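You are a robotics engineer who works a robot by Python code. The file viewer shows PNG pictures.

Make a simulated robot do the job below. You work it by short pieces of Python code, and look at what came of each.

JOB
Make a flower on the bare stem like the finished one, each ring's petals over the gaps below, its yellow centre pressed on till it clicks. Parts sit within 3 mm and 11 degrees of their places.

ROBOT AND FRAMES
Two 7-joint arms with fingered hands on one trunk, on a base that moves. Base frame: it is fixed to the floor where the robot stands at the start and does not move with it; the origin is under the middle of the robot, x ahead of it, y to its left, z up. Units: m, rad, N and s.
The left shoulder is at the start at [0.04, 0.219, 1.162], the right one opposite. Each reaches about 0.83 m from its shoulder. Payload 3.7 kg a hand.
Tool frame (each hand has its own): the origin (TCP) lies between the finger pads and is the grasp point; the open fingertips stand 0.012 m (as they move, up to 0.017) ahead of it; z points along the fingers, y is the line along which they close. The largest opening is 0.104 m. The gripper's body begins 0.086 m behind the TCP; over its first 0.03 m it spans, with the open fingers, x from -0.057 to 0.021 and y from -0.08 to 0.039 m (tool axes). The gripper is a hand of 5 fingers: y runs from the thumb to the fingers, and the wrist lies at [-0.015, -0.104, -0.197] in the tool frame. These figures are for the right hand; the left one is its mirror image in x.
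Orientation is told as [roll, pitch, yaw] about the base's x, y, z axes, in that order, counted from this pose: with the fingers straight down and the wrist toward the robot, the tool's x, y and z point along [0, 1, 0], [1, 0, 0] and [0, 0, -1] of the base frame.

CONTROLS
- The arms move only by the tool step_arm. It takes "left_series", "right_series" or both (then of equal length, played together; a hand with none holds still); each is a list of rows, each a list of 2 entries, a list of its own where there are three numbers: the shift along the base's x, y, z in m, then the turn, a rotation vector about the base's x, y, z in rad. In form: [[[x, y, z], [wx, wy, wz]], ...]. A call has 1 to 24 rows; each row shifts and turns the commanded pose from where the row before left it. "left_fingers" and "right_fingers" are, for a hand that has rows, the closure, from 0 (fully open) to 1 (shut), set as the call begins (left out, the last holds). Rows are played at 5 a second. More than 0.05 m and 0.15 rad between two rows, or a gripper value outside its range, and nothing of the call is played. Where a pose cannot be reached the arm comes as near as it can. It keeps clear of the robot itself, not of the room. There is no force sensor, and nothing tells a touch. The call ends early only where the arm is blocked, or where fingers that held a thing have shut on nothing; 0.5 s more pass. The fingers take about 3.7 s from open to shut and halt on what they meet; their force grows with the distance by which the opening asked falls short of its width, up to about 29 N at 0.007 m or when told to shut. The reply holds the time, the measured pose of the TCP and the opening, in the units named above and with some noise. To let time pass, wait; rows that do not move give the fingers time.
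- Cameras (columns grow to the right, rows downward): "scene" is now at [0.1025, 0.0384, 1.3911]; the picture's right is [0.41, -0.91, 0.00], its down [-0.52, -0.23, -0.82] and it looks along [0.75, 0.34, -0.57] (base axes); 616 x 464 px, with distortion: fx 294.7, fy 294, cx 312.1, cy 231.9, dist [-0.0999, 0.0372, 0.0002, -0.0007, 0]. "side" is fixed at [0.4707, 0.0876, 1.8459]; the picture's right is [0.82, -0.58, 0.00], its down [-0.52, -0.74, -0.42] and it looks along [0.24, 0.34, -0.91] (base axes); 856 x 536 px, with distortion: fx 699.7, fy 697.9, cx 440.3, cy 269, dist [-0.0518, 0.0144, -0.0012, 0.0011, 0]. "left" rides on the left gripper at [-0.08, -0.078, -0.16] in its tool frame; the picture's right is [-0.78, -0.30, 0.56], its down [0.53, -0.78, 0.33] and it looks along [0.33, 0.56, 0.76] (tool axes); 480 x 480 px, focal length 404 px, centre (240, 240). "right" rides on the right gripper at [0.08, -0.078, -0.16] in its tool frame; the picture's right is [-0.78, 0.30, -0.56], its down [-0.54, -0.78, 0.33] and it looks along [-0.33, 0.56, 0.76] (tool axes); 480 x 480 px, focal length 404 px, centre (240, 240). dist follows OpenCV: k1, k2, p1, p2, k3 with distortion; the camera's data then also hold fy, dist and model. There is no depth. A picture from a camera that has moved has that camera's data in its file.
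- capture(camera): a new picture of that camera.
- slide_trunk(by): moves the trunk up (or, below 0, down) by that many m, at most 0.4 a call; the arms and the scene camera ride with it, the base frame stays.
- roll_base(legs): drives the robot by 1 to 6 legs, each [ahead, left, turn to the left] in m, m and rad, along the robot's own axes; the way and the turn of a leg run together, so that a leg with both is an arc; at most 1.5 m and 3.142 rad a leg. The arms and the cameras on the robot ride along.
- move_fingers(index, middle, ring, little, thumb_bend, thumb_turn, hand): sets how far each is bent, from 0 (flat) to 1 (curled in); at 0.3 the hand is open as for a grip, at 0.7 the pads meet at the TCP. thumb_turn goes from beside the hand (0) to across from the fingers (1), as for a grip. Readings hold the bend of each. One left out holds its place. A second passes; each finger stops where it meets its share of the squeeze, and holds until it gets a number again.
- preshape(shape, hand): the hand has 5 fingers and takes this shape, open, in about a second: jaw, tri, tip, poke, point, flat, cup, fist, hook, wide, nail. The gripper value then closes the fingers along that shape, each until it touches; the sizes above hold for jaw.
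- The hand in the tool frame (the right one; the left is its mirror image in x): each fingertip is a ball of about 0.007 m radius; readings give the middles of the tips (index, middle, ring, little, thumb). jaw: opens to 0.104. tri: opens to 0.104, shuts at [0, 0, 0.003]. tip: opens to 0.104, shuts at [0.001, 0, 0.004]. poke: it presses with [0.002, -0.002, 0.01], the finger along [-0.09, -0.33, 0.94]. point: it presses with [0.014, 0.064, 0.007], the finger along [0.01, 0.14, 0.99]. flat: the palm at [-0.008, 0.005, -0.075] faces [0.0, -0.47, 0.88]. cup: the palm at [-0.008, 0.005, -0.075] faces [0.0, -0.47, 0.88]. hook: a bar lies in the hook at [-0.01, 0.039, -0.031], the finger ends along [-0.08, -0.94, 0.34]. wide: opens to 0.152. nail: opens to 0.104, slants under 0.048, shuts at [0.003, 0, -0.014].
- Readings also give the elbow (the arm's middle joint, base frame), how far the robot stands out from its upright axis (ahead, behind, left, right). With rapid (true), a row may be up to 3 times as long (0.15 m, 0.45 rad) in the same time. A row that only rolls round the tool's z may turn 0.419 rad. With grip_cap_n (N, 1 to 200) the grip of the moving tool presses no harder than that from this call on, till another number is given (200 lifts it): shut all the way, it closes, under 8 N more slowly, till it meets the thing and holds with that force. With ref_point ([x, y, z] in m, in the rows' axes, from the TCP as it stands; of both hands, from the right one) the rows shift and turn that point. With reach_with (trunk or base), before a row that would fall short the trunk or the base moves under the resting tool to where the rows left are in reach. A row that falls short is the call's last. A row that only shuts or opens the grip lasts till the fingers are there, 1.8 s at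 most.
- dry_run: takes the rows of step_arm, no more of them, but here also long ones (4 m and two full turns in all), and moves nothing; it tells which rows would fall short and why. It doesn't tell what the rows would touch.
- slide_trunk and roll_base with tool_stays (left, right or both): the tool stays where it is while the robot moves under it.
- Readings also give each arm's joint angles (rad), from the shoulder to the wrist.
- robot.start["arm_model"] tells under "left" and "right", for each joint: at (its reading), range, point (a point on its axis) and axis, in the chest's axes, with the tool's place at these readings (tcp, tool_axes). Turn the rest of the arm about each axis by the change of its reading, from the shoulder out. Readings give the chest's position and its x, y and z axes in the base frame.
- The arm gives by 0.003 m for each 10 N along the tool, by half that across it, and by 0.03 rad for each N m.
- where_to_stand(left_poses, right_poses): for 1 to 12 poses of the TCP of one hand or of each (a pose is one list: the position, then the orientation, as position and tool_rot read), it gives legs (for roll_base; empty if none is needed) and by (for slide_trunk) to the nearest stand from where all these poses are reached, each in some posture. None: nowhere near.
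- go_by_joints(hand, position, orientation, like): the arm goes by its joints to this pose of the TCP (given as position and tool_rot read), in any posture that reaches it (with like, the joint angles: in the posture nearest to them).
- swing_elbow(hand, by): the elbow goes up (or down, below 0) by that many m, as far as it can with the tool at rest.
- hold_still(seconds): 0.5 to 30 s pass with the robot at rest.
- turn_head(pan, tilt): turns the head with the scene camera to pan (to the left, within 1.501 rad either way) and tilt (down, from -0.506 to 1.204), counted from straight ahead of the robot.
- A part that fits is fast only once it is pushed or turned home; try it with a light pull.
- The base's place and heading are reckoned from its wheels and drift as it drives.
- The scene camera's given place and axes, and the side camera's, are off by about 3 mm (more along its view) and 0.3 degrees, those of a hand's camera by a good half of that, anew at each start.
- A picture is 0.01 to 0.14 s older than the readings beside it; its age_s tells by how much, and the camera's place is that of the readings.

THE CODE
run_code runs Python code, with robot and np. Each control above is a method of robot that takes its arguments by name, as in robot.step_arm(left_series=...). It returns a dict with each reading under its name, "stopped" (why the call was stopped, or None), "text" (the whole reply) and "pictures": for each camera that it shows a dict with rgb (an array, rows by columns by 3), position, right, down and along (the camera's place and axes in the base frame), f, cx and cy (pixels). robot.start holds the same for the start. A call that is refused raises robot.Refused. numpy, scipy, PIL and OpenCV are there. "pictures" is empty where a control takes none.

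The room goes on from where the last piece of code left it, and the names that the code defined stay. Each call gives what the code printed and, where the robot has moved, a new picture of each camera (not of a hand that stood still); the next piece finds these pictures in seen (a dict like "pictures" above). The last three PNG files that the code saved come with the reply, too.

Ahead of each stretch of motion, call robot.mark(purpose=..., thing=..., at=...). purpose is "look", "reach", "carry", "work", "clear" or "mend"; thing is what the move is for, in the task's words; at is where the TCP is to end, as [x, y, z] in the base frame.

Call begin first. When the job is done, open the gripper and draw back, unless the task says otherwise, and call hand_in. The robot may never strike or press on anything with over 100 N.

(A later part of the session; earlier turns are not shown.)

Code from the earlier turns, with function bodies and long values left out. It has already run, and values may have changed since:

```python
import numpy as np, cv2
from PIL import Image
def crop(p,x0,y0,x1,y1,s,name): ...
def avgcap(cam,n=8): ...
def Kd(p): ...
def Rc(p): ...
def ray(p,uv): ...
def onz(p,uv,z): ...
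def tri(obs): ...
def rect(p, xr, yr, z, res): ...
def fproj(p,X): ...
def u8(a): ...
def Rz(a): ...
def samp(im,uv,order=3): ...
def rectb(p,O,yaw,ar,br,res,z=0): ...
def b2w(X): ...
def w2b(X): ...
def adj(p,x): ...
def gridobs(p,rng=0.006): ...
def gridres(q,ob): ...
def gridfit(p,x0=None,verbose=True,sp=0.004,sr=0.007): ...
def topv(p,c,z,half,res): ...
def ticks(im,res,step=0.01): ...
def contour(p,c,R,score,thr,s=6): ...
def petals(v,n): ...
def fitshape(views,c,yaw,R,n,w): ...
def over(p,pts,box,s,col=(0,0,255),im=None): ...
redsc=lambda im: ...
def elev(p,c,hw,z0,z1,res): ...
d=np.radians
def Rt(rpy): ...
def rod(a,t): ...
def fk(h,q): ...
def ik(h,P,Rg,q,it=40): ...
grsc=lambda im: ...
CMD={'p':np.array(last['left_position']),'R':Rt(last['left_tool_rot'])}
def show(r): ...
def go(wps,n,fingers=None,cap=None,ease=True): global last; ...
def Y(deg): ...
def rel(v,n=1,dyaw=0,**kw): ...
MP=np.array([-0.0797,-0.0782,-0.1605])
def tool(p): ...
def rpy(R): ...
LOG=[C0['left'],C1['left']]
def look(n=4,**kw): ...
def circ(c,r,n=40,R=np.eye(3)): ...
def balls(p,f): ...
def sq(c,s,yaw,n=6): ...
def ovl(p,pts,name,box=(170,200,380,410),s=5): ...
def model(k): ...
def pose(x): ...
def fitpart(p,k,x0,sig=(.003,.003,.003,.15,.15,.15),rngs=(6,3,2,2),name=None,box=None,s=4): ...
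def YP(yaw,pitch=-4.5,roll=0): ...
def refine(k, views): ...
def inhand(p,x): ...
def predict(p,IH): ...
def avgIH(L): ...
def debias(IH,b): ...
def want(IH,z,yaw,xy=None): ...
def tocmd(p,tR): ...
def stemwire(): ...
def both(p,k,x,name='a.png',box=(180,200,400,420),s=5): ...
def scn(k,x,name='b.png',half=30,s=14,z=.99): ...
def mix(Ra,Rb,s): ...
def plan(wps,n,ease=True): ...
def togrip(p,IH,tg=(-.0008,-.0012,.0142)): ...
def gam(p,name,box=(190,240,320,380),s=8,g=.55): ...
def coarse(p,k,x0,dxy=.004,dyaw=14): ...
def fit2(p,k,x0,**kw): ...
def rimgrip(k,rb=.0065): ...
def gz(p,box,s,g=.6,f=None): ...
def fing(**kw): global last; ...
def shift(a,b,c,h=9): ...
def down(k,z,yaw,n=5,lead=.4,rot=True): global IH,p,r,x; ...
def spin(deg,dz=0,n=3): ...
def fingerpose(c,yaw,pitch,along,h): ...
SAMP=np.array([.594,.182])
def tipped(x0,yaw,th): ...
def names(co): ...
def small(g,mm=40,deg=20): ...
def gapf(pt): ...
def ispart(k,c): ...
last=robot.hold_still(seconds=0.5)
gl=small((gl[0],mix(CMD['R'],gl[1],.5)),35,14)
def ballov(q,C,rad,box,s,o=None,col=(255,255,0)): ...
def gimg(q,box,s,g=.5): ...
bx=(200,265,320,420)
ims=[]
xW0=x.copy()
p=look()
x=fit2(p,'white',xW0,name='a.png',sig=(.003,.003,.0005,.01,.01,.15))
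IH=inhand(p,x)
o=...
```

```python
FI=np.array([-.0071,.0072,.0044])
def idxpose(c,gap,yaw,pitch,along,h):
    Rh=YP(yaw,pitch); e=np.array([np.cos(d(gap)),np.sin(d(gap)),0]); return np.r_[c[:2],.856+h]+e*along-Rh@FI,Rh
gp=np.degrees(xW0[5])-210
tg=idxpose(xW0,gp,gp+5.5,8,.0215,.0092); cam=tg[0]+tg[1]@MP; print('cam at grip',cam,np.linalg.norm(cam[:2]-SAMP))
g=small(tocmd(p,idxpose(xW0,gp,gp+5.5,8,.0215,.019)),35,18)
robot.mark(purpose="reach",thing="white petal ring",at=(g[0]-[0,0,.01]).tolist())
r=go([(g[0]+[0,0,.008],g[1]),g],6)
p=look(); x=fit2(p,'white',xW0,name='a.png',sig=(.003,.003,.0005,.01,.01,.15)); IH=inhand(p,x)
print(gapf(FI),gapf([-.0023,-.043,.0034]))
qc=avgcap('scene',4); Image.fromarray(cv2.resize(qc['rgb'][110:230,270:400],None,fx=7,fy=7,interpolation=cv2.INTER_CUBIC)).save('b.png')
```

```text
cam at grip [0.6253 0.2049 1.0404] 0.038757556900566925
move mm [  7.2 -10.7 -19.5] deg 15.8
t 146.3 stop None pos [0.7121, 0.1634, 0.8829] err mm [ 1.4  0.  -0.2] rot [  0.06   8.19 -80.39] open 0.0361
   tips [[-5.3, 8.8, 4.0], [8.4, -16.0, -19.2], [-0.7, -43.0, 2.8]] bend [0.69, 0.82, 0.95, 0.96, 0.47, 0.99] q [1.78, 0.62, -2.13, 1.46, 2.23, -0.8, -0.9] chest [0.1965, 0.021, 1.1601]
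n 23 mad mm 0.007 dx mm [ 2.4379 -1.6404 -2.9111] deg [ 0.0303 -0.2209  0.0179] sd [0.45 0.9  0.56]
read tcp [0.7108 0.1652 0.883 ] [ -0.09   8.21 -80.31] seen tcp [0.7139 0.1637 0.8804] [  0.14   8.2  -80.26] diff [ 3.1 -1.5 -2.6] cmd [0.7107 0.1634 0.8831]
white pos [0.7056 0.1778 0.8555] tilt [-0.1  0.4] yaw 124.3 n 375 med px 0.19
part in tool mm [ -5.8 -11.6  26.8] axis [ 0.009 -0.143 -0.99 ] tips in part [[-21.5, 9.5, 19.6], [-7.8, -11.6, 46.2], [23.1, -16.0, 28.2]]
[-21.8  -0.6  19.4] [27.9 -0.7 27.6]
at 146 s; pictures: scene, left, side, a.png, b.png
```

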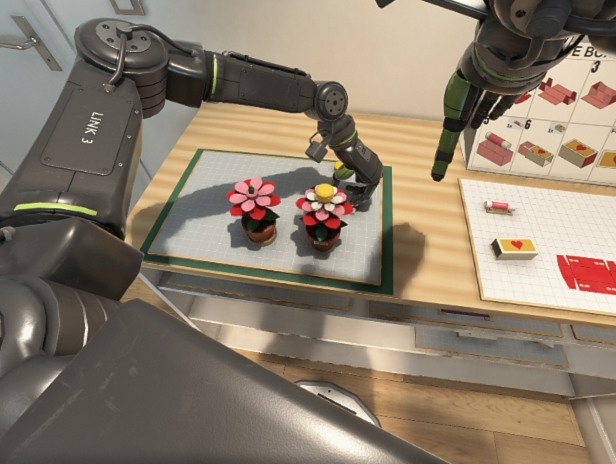

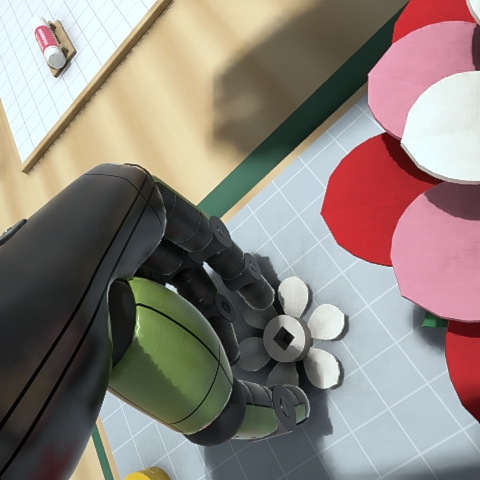

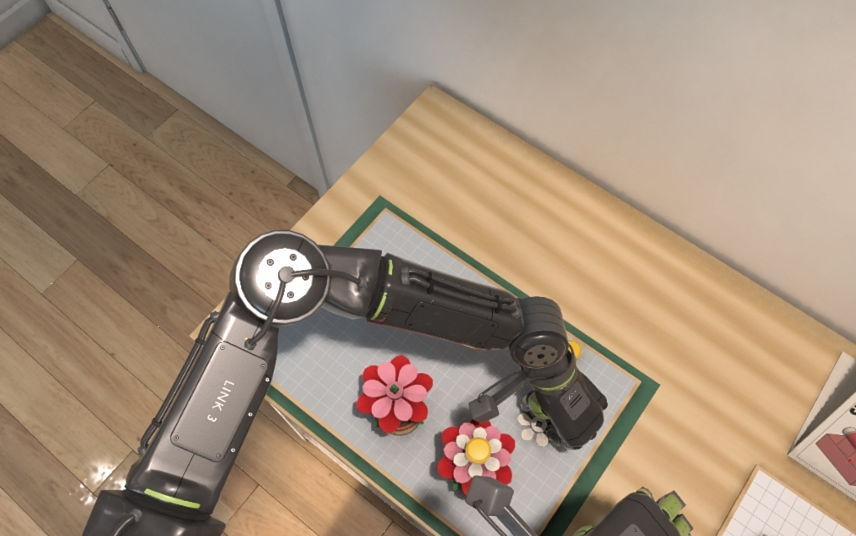

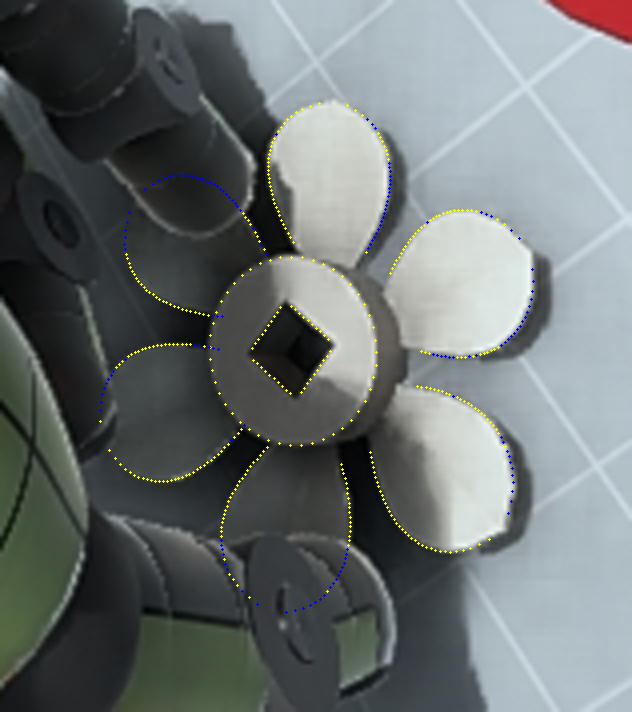

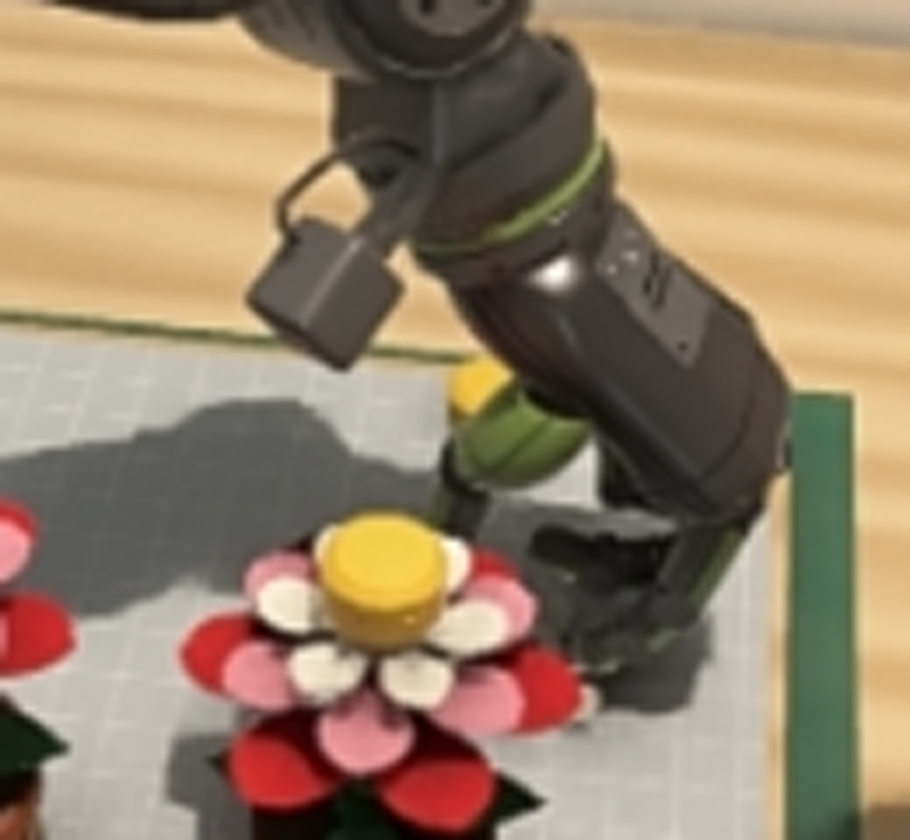

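```python
FI=np.array([-.0069,.0078,.0042])
g=small(tocmd(p,idxpose(x,gp,gp+5.4,8.2,.0216,.0090)),13,2)
r=go([(g[0],CMD['R'])],4)
p=look(); X=[]
for th in (12,20):
    X.append(fit2(p,'white',tipped(xW0,gp,th),name='a%d.png'%th))
x=X[1]; IH=inhand(p,x); print(gapf(FI),gapf([-.0023,-.043,.0032]),gapf([-.0023,-.037,.0032]))
gam(p,'b.png',box=(200,260,360,450),s=6)
```

```text
move mm [ -1.    0.8 -10.1] deg 0.1
t 147.6 stop None pos [0.7099, 0.1646, 0.8733] err mm [0.2 0.5 0.2] rot [  0.17   8.19 -80.39] open 0.0361
   tips [[-5.3, 8.8, 4.0], [8.8, -15.5, -27.3], [-0.7, -43.0, 2.8]] bend [0.69, 0.85, 0.95, 0.96, 0.47, 0.99] q [1.76, 0.62, -2.13, 1.46, 2.22, -0.78, -0.9] chest [0.1963, 0.0209, 1.1602]
n 20 mad mm 0.005 dx mm [ 2.4717 -1.6201 -1.8219] deg [ 0.0215 -0.1492  0.0711] sd [0.37 0.79 0.5 ]
read tcp [0.7095 0.1652 0.8725] [  0.05   8.23 -80.35] seen tcp [0.7125 0.1638 0.8709] [  0.2    8.23 -80.26] diff [ 3.  -1.4 -1.6] cmd [0.7097 0.1641 0.8731]
white pos [0.7065 0.1776 0.8593] tilt [21.1 -1.4] yaw 118.6 n 344 med px 0.24
white pos [0.7065 0.1776 0.8594] tilt [21.2 -1.4] yaw 118.6 n 346 med px 0.24
part in tool mm [ -3.7 -12.9  13.5] axis [-0.08   0.215 -0.973] tips in part [[-17.8, 6.9, 14.0], [5.5, -18.5, 38.1], [28.8, -13.8, 3.7]]
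[-18.3  -1.2  13.7] [31.4  4.1  3.5] [25.7  2.9  4.7]
at 148 s; pictures: scene, left, side, a12.png, a20.png, b.png
```

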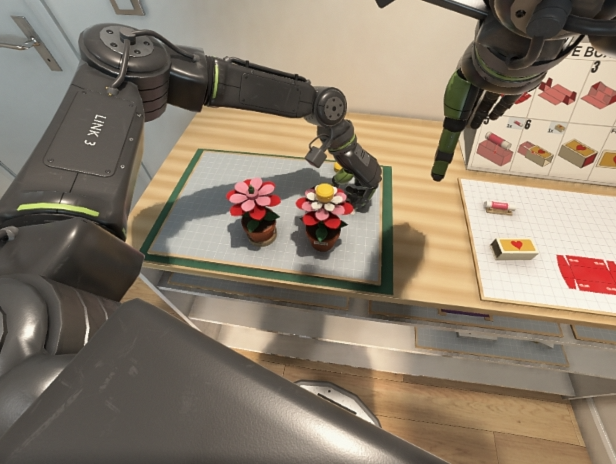

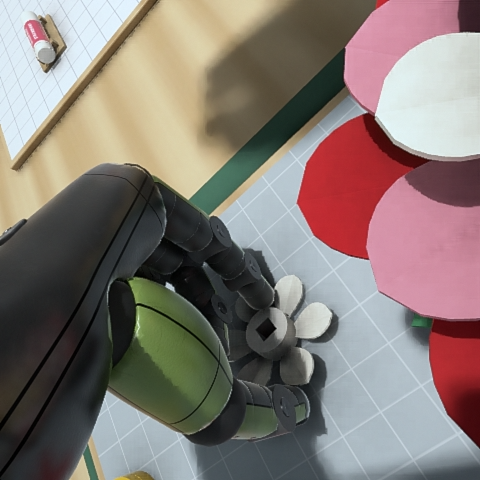

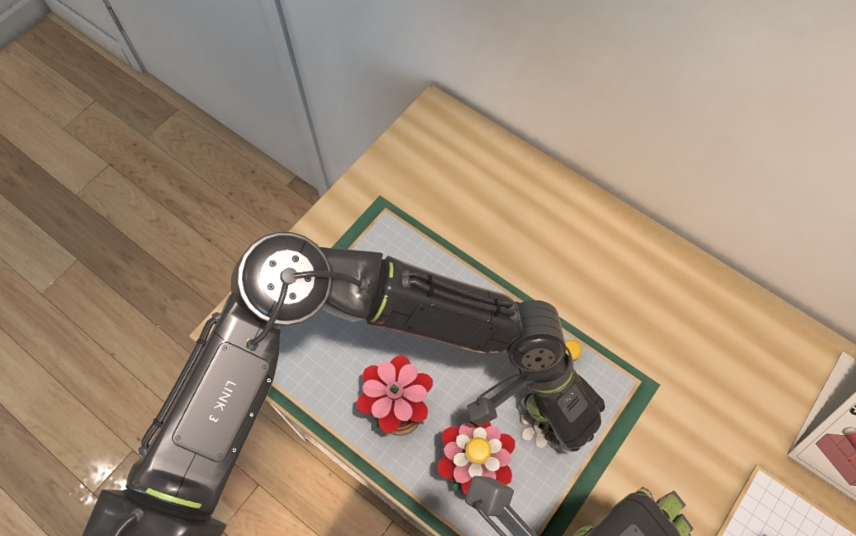

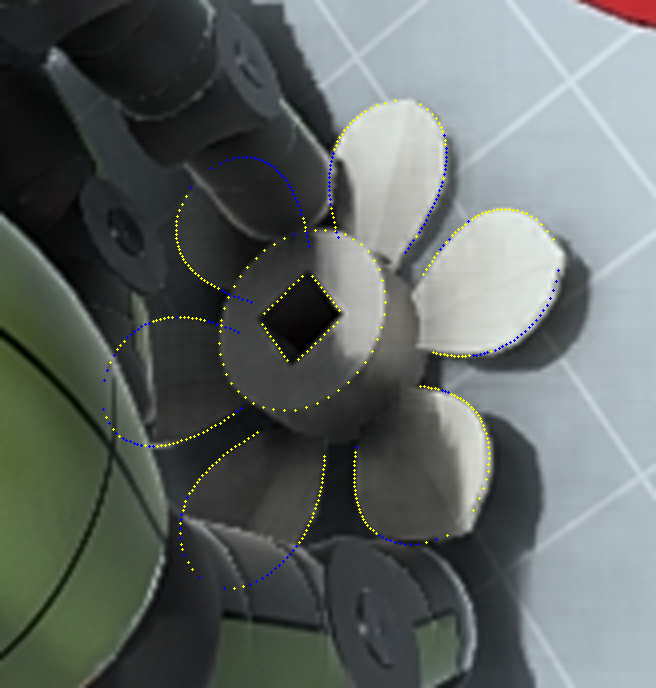

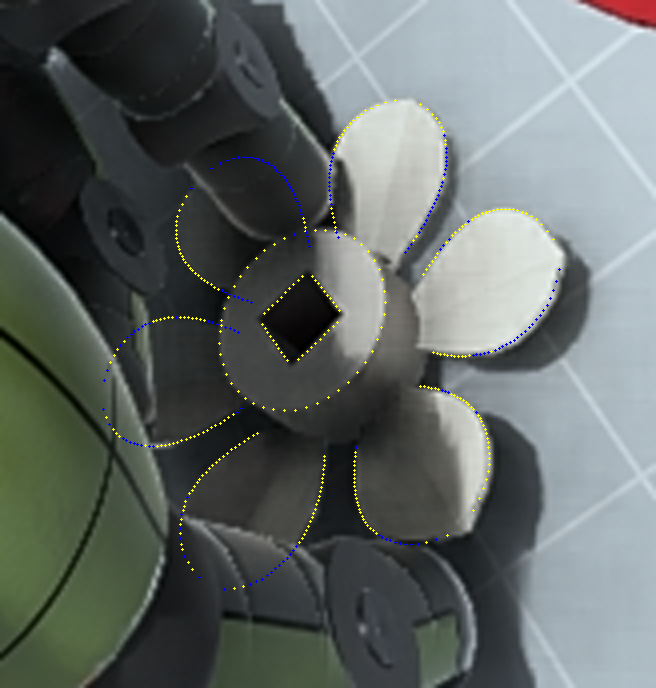

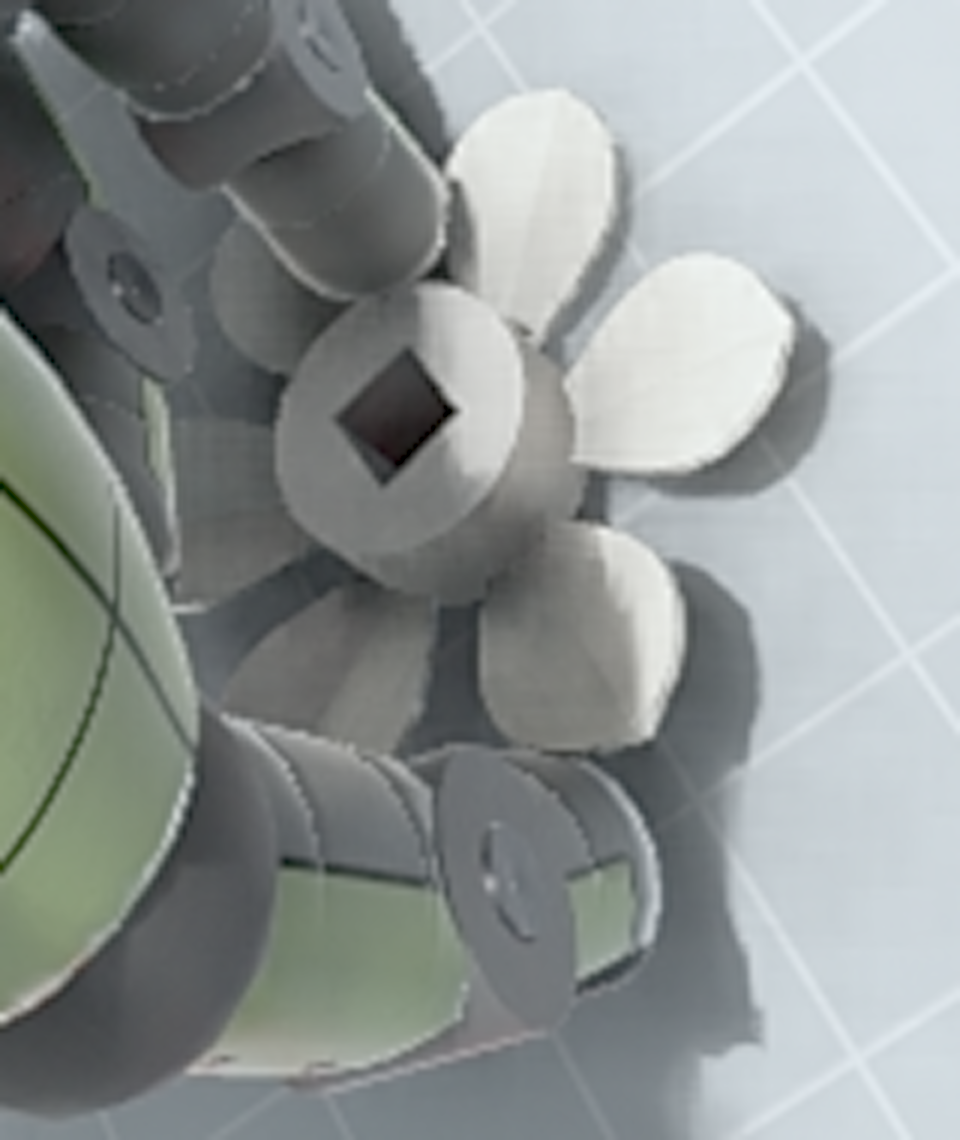

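```python
t_,R_=tool(p); Rn=Rz(d(-4.6))@R_
g=small(tocmd(p,(t_+R_@FI-Rn@FI,Rn)),3,6)
r=go([g],2)
p=look(); x=fit2(p,'white',x,name='a.png'); IH=inhand(p,x); print(gapf(FI),gapf([-.0023,-.043,.0032]),gapf([-.0023,-.037,.0032]))
lat=gapf([-.0023,-.037,.0032])
if abs(lat[1])<1.5 and 3<lat[2]<5.5:
    fing(thumb_bend=0.513)
    p=look(); x=fit2(p,'white',x+[0,-.001,0,0,0,0],name='a.png'); IH=inhand(p,x)
    for f_ in np.array(last['left_fingertips'])[[0,4]]: print(gapf(f_+[-.0013,0,0]))
gam(p,'b.png',box=(200,260,360,450),s=6)
```

```text
move mm [ 0.6 -0.5  0. ] deg 4.6
t 148.6 stop None pos [0.7096, 0.1644, 0.8735] err mm [-0.7  0.8  0.4] rot [  0.     8.14 -84.97] open 0.0359
   tips [[-5.3, 8.8, 4.0], [9.3, -16.0, -32.0], [-0.7, -43.0, 2.8]] bend [0.7, 0.87, 0.95, 0.96, 0.47, 0.99] q [1.74, 0.61, -2.09, 1.43, 2.23, -0.84, -1.0] chest [0.1964, 0.0209, 1.1601]
n 24 mad mm 0.005 dx mm [ 3.1268 -1.0245 -2.0823] deg [ 0.0147 -0.139   0.1158] sd [0.35 0.77 0.45]
read tcp [0.7085 0.1643 0.873 ] [ -0.11   8.15 -85.05] seen tcp [0.7122 0.1635 0.8711] [  0.03   8.16 -84.91] diff [ 3.6 -0.8 -1.9] cmd [0.7103 0.1636 0.8731]
white pos [0.7063 0.1782 0.8597] tilt [19.5 -0.5] yaw 115.3 n 349 med px 0.23
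part in tool mm [ -4.6 -13.4  13.4] axis [-0.038  0.194 -0.98 ] tips in part [[-18.6, 7.2, 13.6], [5.2, -18.5, 43.5], [27.7, -14.7, 4.5]]
[-19.   -1.3  13.2] [31.   2.6  4.2] [25.2  1.6  5.3]
at 149 s; pictures: scene, left, side, a.png, b.png
```

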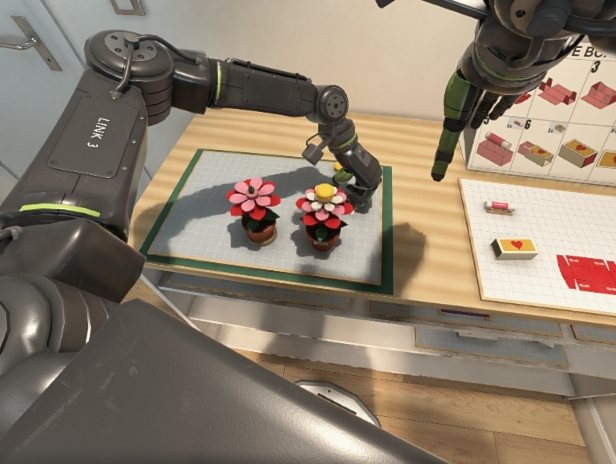

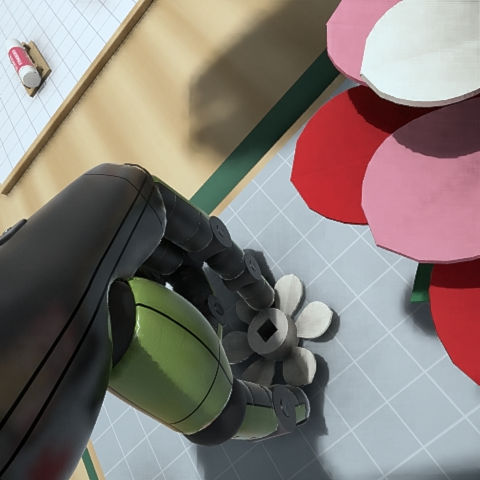

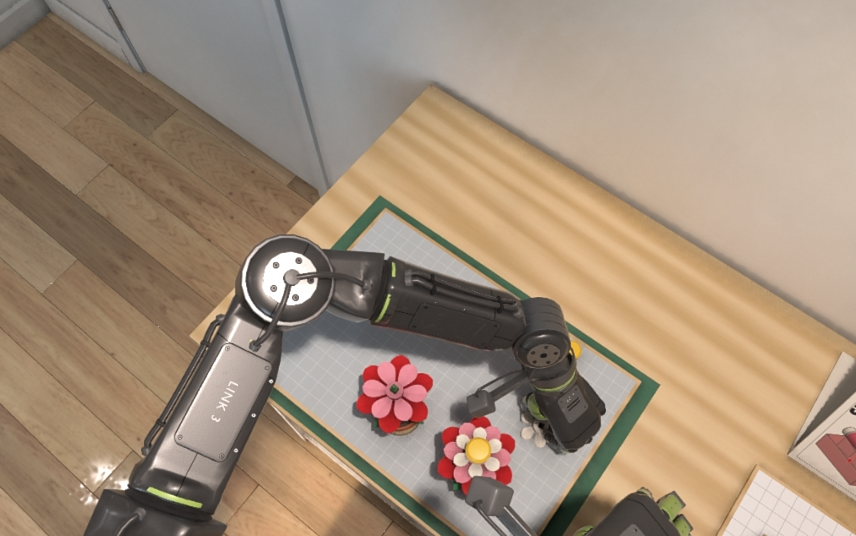

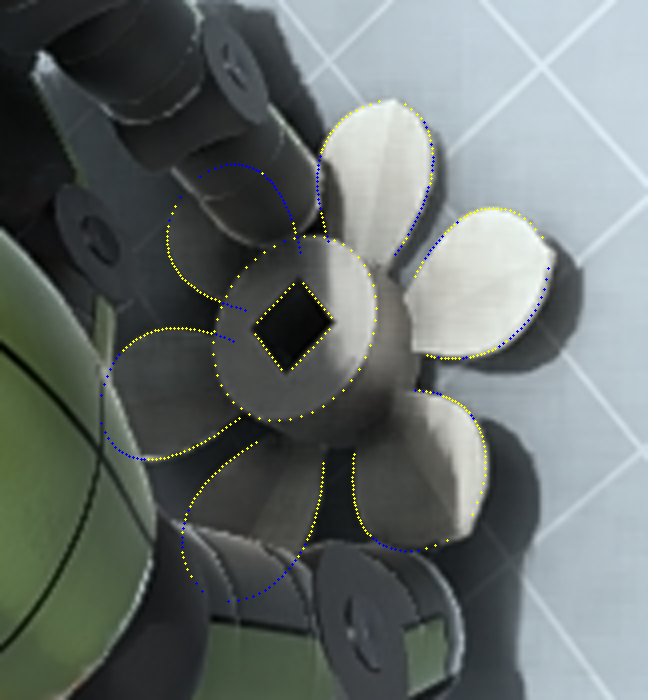

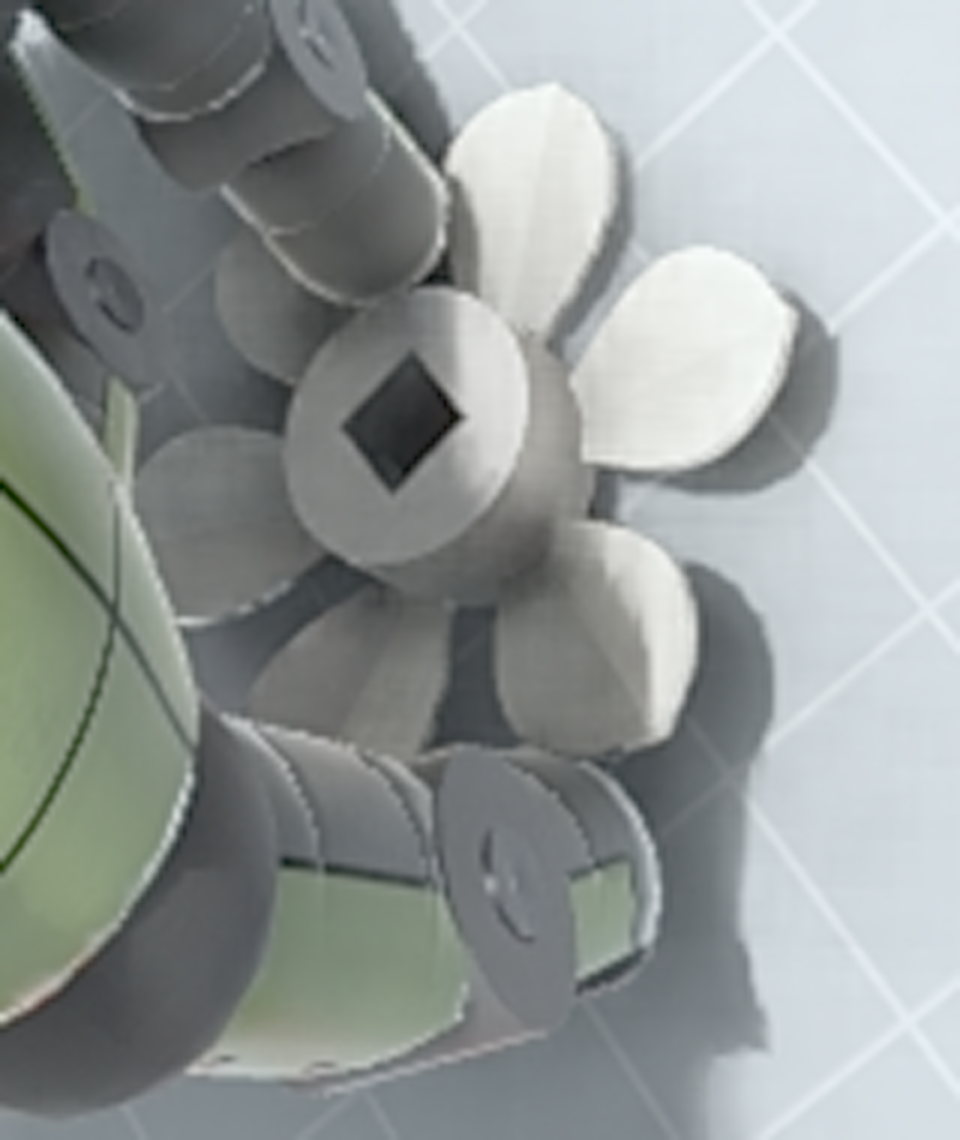

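```python
fing(thumb_bend=0.513)
p=look(); x=fit2(p,'white',x+[0,-.001,0,0,0,0],name='a.png'); IH=inhand(p,x)
for f_ in np.array(last['left_fingertips'])[[0,4]]: print(gapf(f_+[-.0013,0,0]))
gam(p,'b.png',box=(200,260,360,450),s=6)
```

```text
t 149.7 stop None pos [0.7108, 0.1643, 0.8739] err mm [0.5 0.7 0.8] rot [  0.     8.02 -84.97] open 0.0283
   tips [[-5.7, 9.1, 3.4], [9.4, -13.7, -36.7], [-1.1, -33.7, 3.7]] bend [0.68, 0.89, 0.95, 0.96, 0.52, 1.0] q [1.74, 0.61, -2.09, 1.42, 2.24, -0.84, -1.0] chest [0.1962, 0.021, 1.1602]
n 27 mad mm 0.006 dx mm [ 3.0125 -0.9798 -1.9793] deg [ 0.0188 -0.1513  0.1378] sd [0.33 0.74 0.42]
read tcp [0.7093 0.1646 0.8735] [ -0.08   8.09 -84.97] seen tcp [0.7128 0.1638 0.8717] [  0.07   8.09 -84.81] diff [ 3.6 -0.7 -1.8] cmd [0.7103 0.1636 0.8731]
white pos [0.7061 0.1769 0.8629] tilt [28.1 -1.7] yaw 117.1 n 332 med px 0.24
part in tool mm [ -5.6 -12.3  10.7] axis [-0.07   0.337 -0.939] tips in part [[-16.6, 6.1, 14.0], [9.0, -23.4, 42.9], [19.0, -12.8, -1.0]]
[-17.6  -1.7  14.1]
[22.7 -0.3 -0.9]
at 150 s; pictures: scene, left, side, a.png, b.png
```

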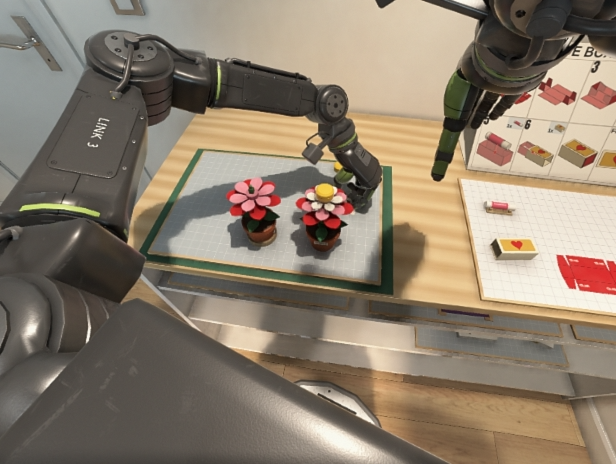

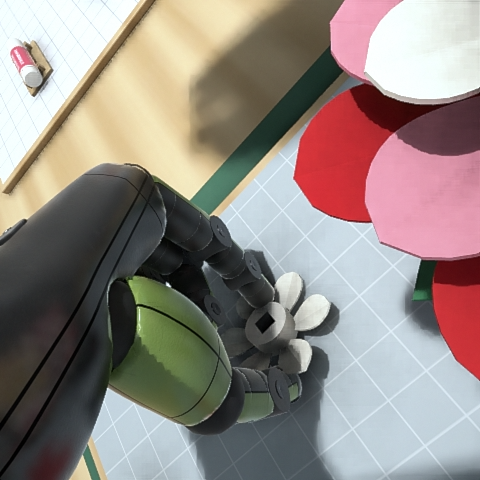

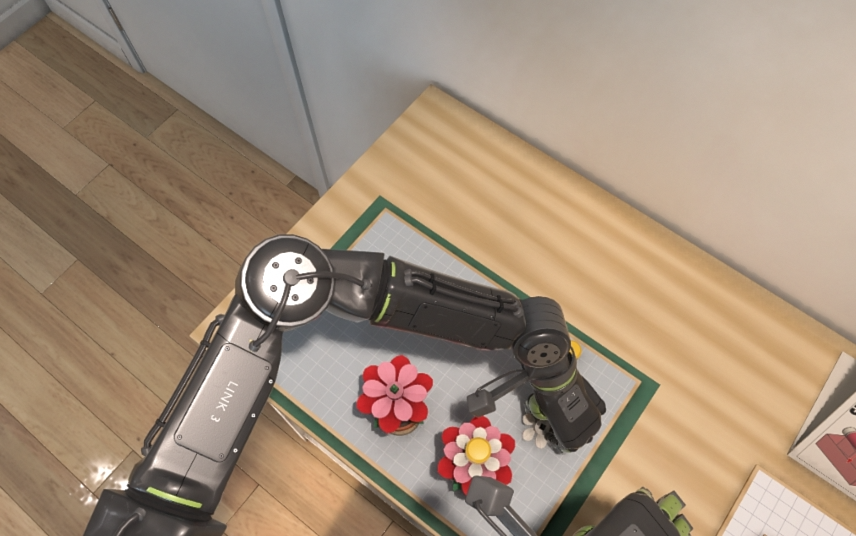

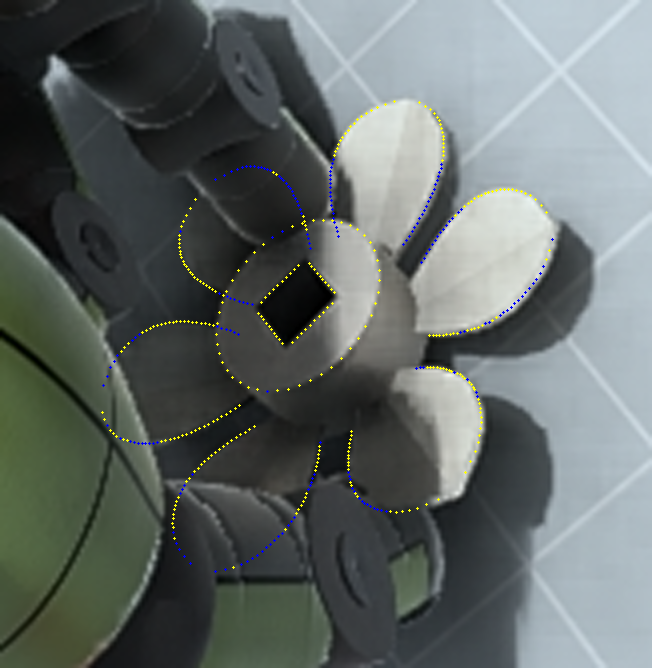

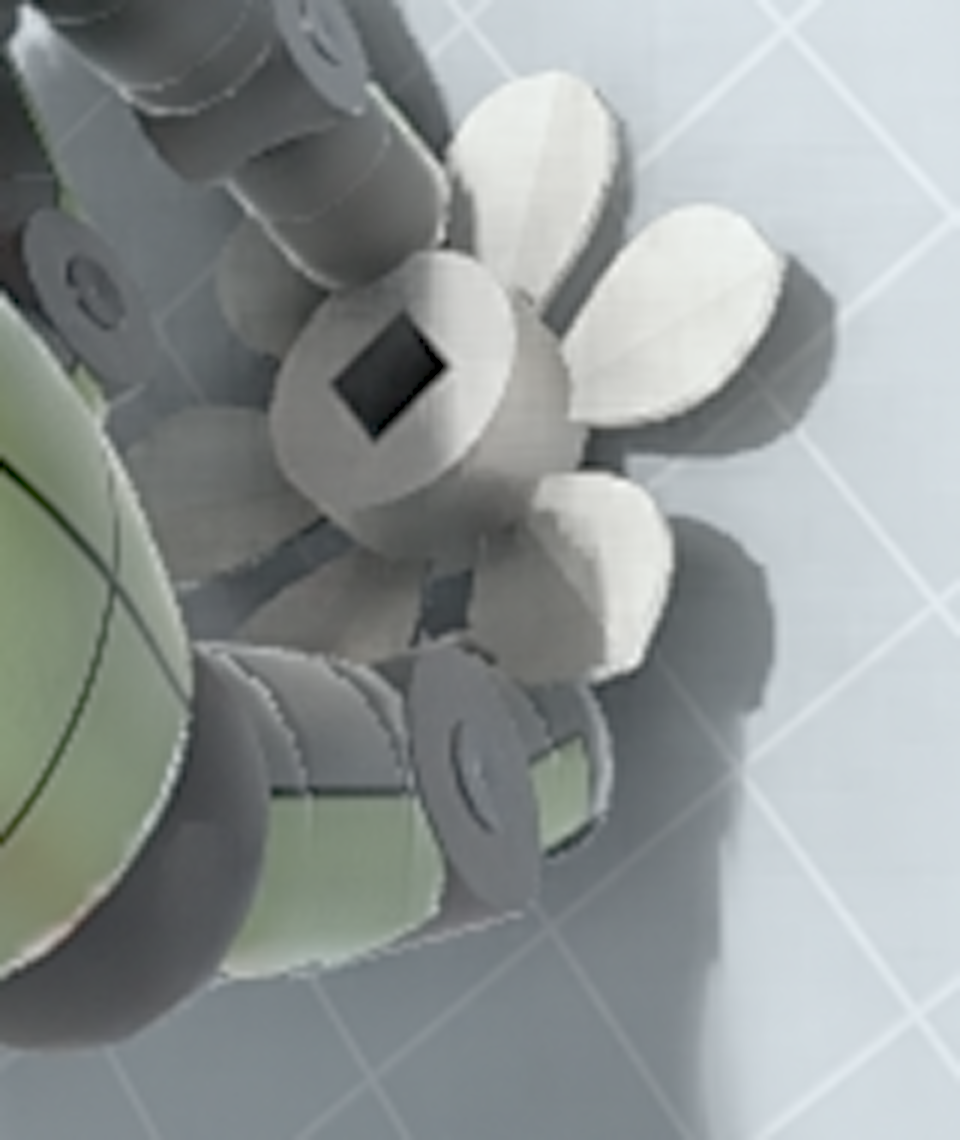

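```python
ims=[]
for i in range(19,39):
    q=LOG[i]; t_,R_=tool(q); print(i,t_,rpy(R_))
    c=gimg(q,(130,190,400,480),1.4,.6); cv2.putText(c,str(i),(5,25),0,.9,(255,255,0),2); ims.append(c)
Image.fromarray(np.vstack([np.hstack(ims[i:i+5]) for i in range(0,20,5)])).save('a.png')
```

```text
19 [0.7236 0.3097 0.8724] [  0.32  -1.77 -93.96]
20 [0.7236 0.3112 0.8716] [  0.24  -1.7  -93.9 ]
21 [0.7235 0.3116 0.8928] [  0.27  -1.71 -93.86]
22 [0.7179 0.3096 0.8844] [  -0.07   -0.97 -133.64]
23 [0.717  0.3095 0.8669] [  -0.06   -0.99 -133.59]
24 [0.7175 0.3095 0.8677] [  -0.03   -0.78 -133.61]
25 [0.7176 0.3088 0.8803] [  -0.02   -0.94 -133.62]
26 [0.7132 0.3044 0.8723] [  -0.02   -0.93 -133.59]
27 [0.7125 0.2944 0.8662] [  -0.1    -1.46 -128.75]
28 [0.7123 0.2938 0.866 ] [  -0.12   -1.43 -128.82]
29 [0.7125 0.295  0.8841] [  -0.07   -0.12 -128.8 ]
30 [0.7126 0.295  0.8841] [  -0.08   -0.12 -128.8 ]
31 [0.7106 0.2964 0.8794] [  -0.09   -0.14 -128.81]
32 [0.7107 0.2965 0.8795] [  -0.1    -0.13 -128.81]
33 [0.7107 0.2965 0.8794] [  -0.1    -0.14 -128.81]
34 [0.7107 0.2965 0.8795] [  -0.09   -0.13 -128.8 ]
35 [0.7097 0.2962 0.8699] [  -0.03   -0.67 -128.78]
36 [0.7087 0.2953 0.8691] [  -0.16    0.77 -128.81]
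37 [0.7085 0.2954 0.8694] [  -0.17    0.71 -128.82]
38 [0.7088 0.296  0.8827] [  -0.23   -3.45 -125.96]
at 150 s; pictures: a.png
```

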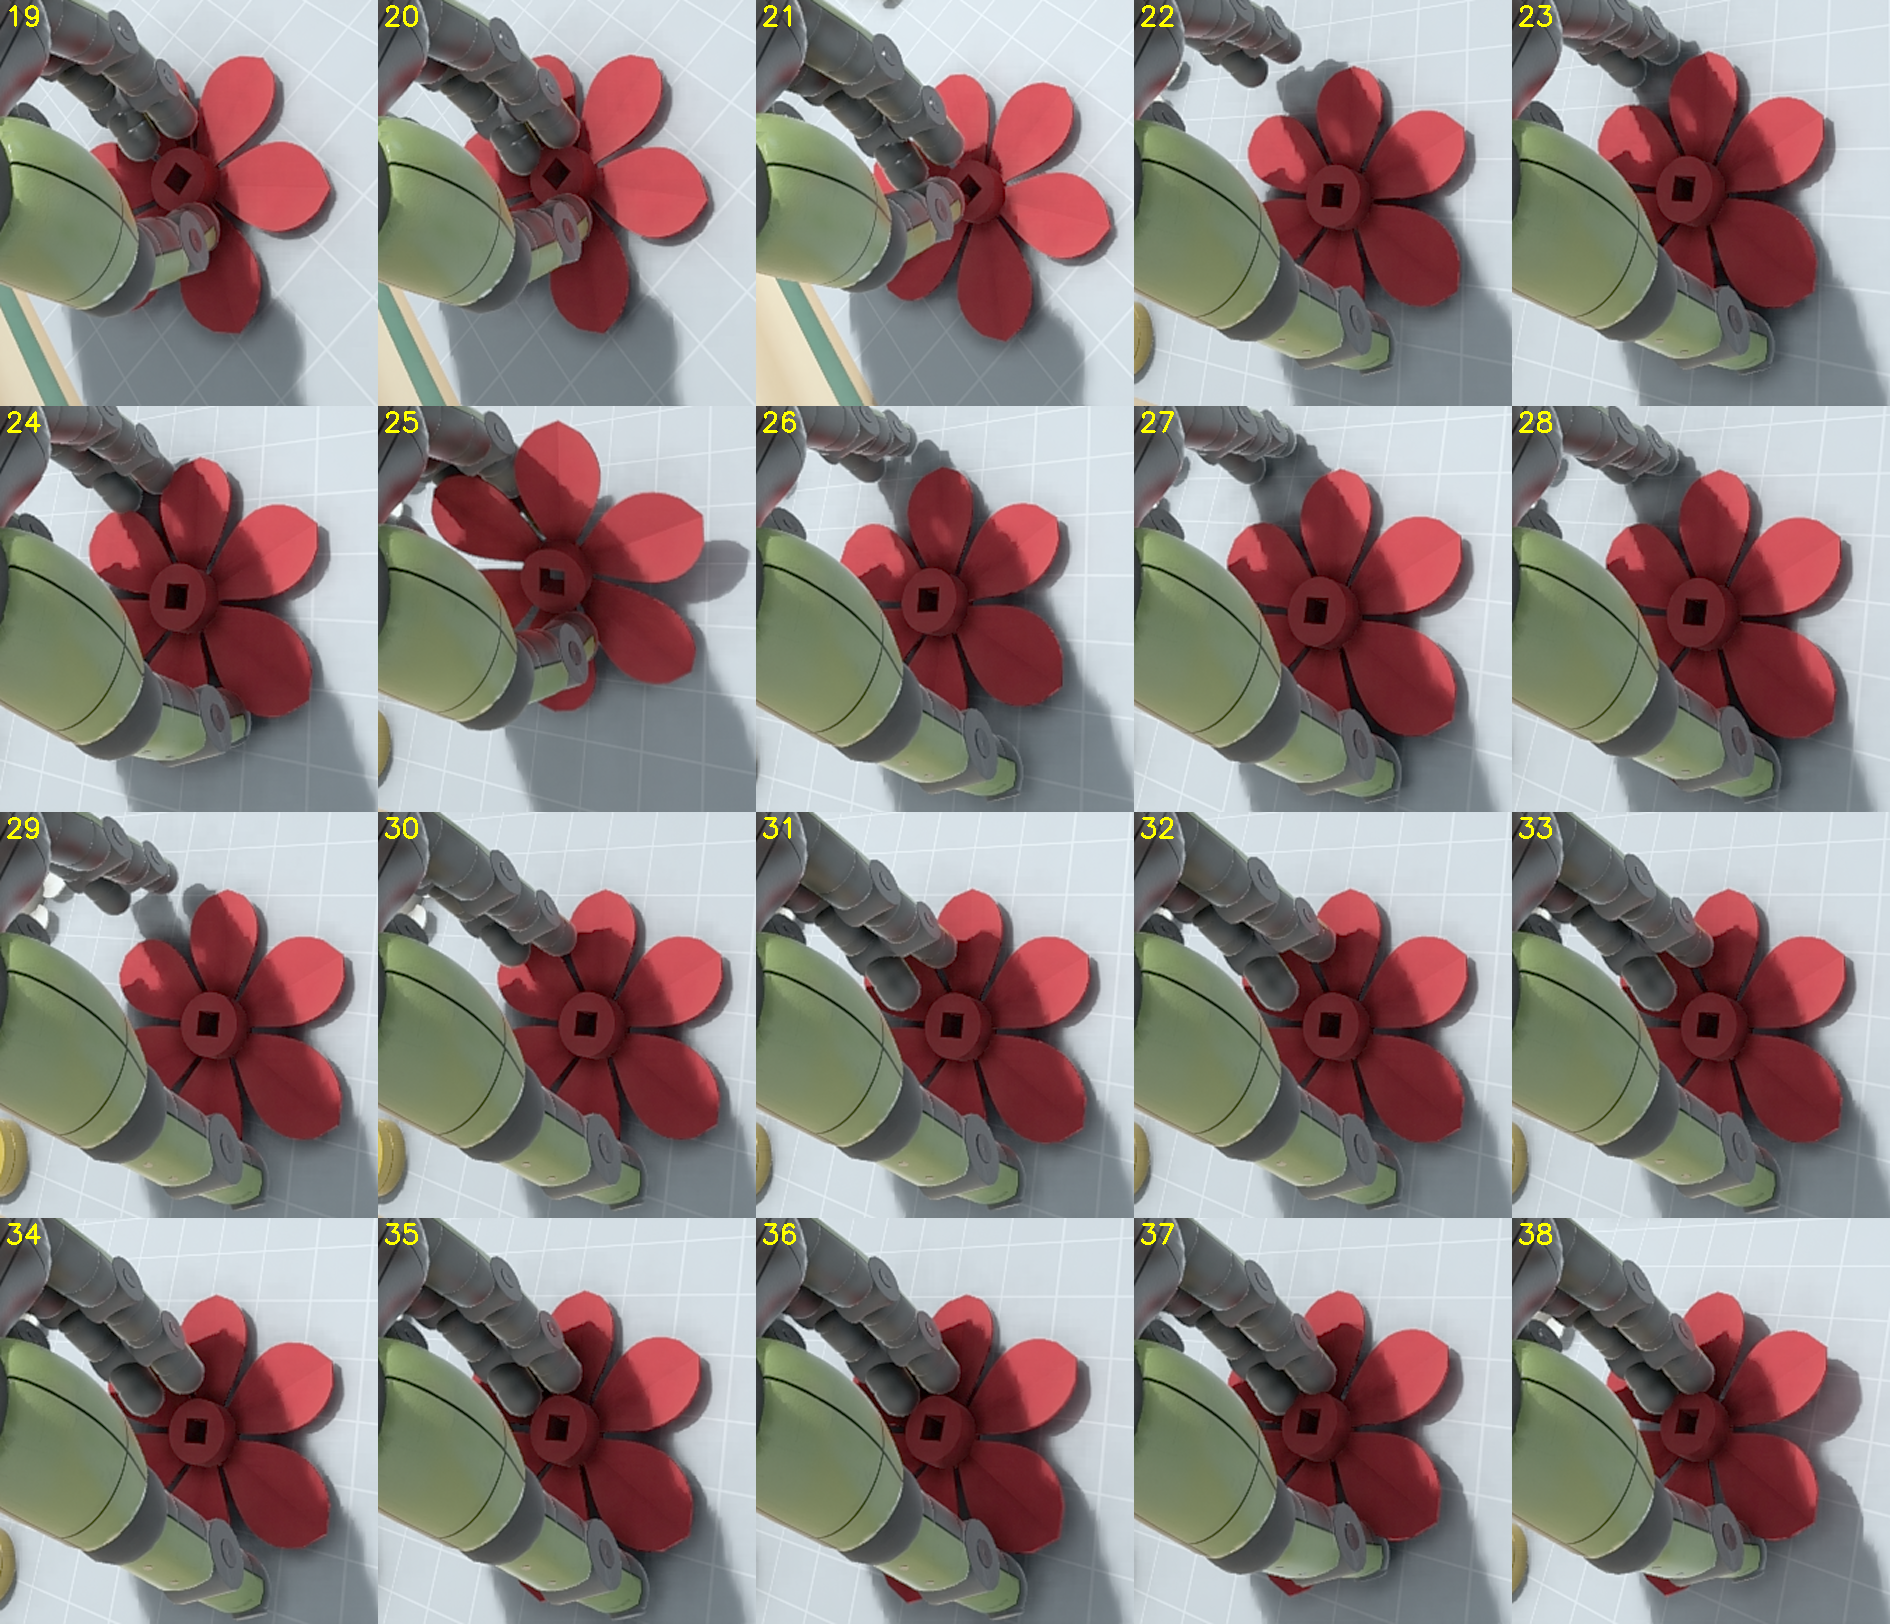

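```python
robot.mark(purpose="mend",thing="white petal ring",at=[.711,.157,.868])
fing(thumb_bend=0.335)
xg=np.r_[.7061,.1785,.856,0,0,d(117)]; gp=117-210
t_,R_=tool(p)
g1=tocmd(p,idxpose(xg,gp,gp+7,7,.0215,.0155)); g2=small(tocmd(p,idxpose(xg,gp,gp+5,-1,.030,.020)),20,12)
r=go([g1,g2],6)
p=look(); x=fit2(p,'white',xg,name='a.png',sig=(.003,.003,.0005,.01,.01,.15)); IH=inhand(p,x)
for f_ in np.array(last['left_fingertips'])[[0,4]]: print(gapf(f_+[-.0013,0,0]))
o=gimg(p,(200,255,360,465),5)
for C in np.array(last['left_fingertips'])[[0,4]]: o=ballov(p,C+[-.0013,0,0],.007,(200,255,360,465),5,o)
Image.fromarray(o).save('b.png')
```

```text
t 151.0 stop None pos [0.7095, 0.1643, 0.8729] err mm [-0.8  0.7 -0.2] rot [  0.     8.14 -84.97] open 0.0463
   tips [[-6.8, 8.1, 2.8], [8.8, -14.4, -38.9], [-1.5, -53.0, 2.4]] bend [0.7, 0.9, 0.95, 0.96, 0.35, 0.97] q [1.74, 0.61, -2.09, 1.43, 2.24, -0.84, -1.0] chest [0.1964, 0.0209, 1.1601]
move mm [-1.7 -7.2  8.4] deg 9.6
t 152.5 stop None pos [0.7088, 0.1559, 0.8814] err mm [ 0.2 -0.6 -0. ] rot [ -0.34  -0.74 -88.12] open 0.0491
   tips [[-6.8, 8.1, 2.8], [8.8, -14.4, -38.9], [-2.4, -55.9, 2.7]] bend [0.7, 0.9, 0.95, 0.96, 0.33, 0.97] q [1.66, 0.68, -1.99, 1.4, 2.36, -0.87, -1.19] chest [0.1965, 0.0202, 1.1615]
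n 31 mad mm 0.006 dx mm [ 3.1267 -1.4277 -2.028 ] deg [ 0.0854 -0.1488  0.1147] sd [0.34 0.67 0.53]
read tcp [0.7074 0.1573 0.8812] [ -0.35  -0.88 -88.05] seen tcp [0.7111 0.1562 0.8793] [ -0.2   -0.8  -87.94] diff [ 3.7 -1.  -1.9] cmd [0.7086 0.1565 0.8814]
white pos [0.7042 0.1792 0.8558] tilt [-0.   0.1] yaw 118.8 n 380 med px 0.2
part in tool mm [ -6.  -23.5  23.2] axis [-0.001  0.014 -1.   ] tips in part [[-27.6, 14.8, 20.9], [-14.1, -9.5, 62.2], [27.6, -17.9, 20.1]]
[-31.4   0.3  20.9]
[32.7 -0.4 20.1]
at 153 s; pictures: scene, left, side, a.png, b.png
```

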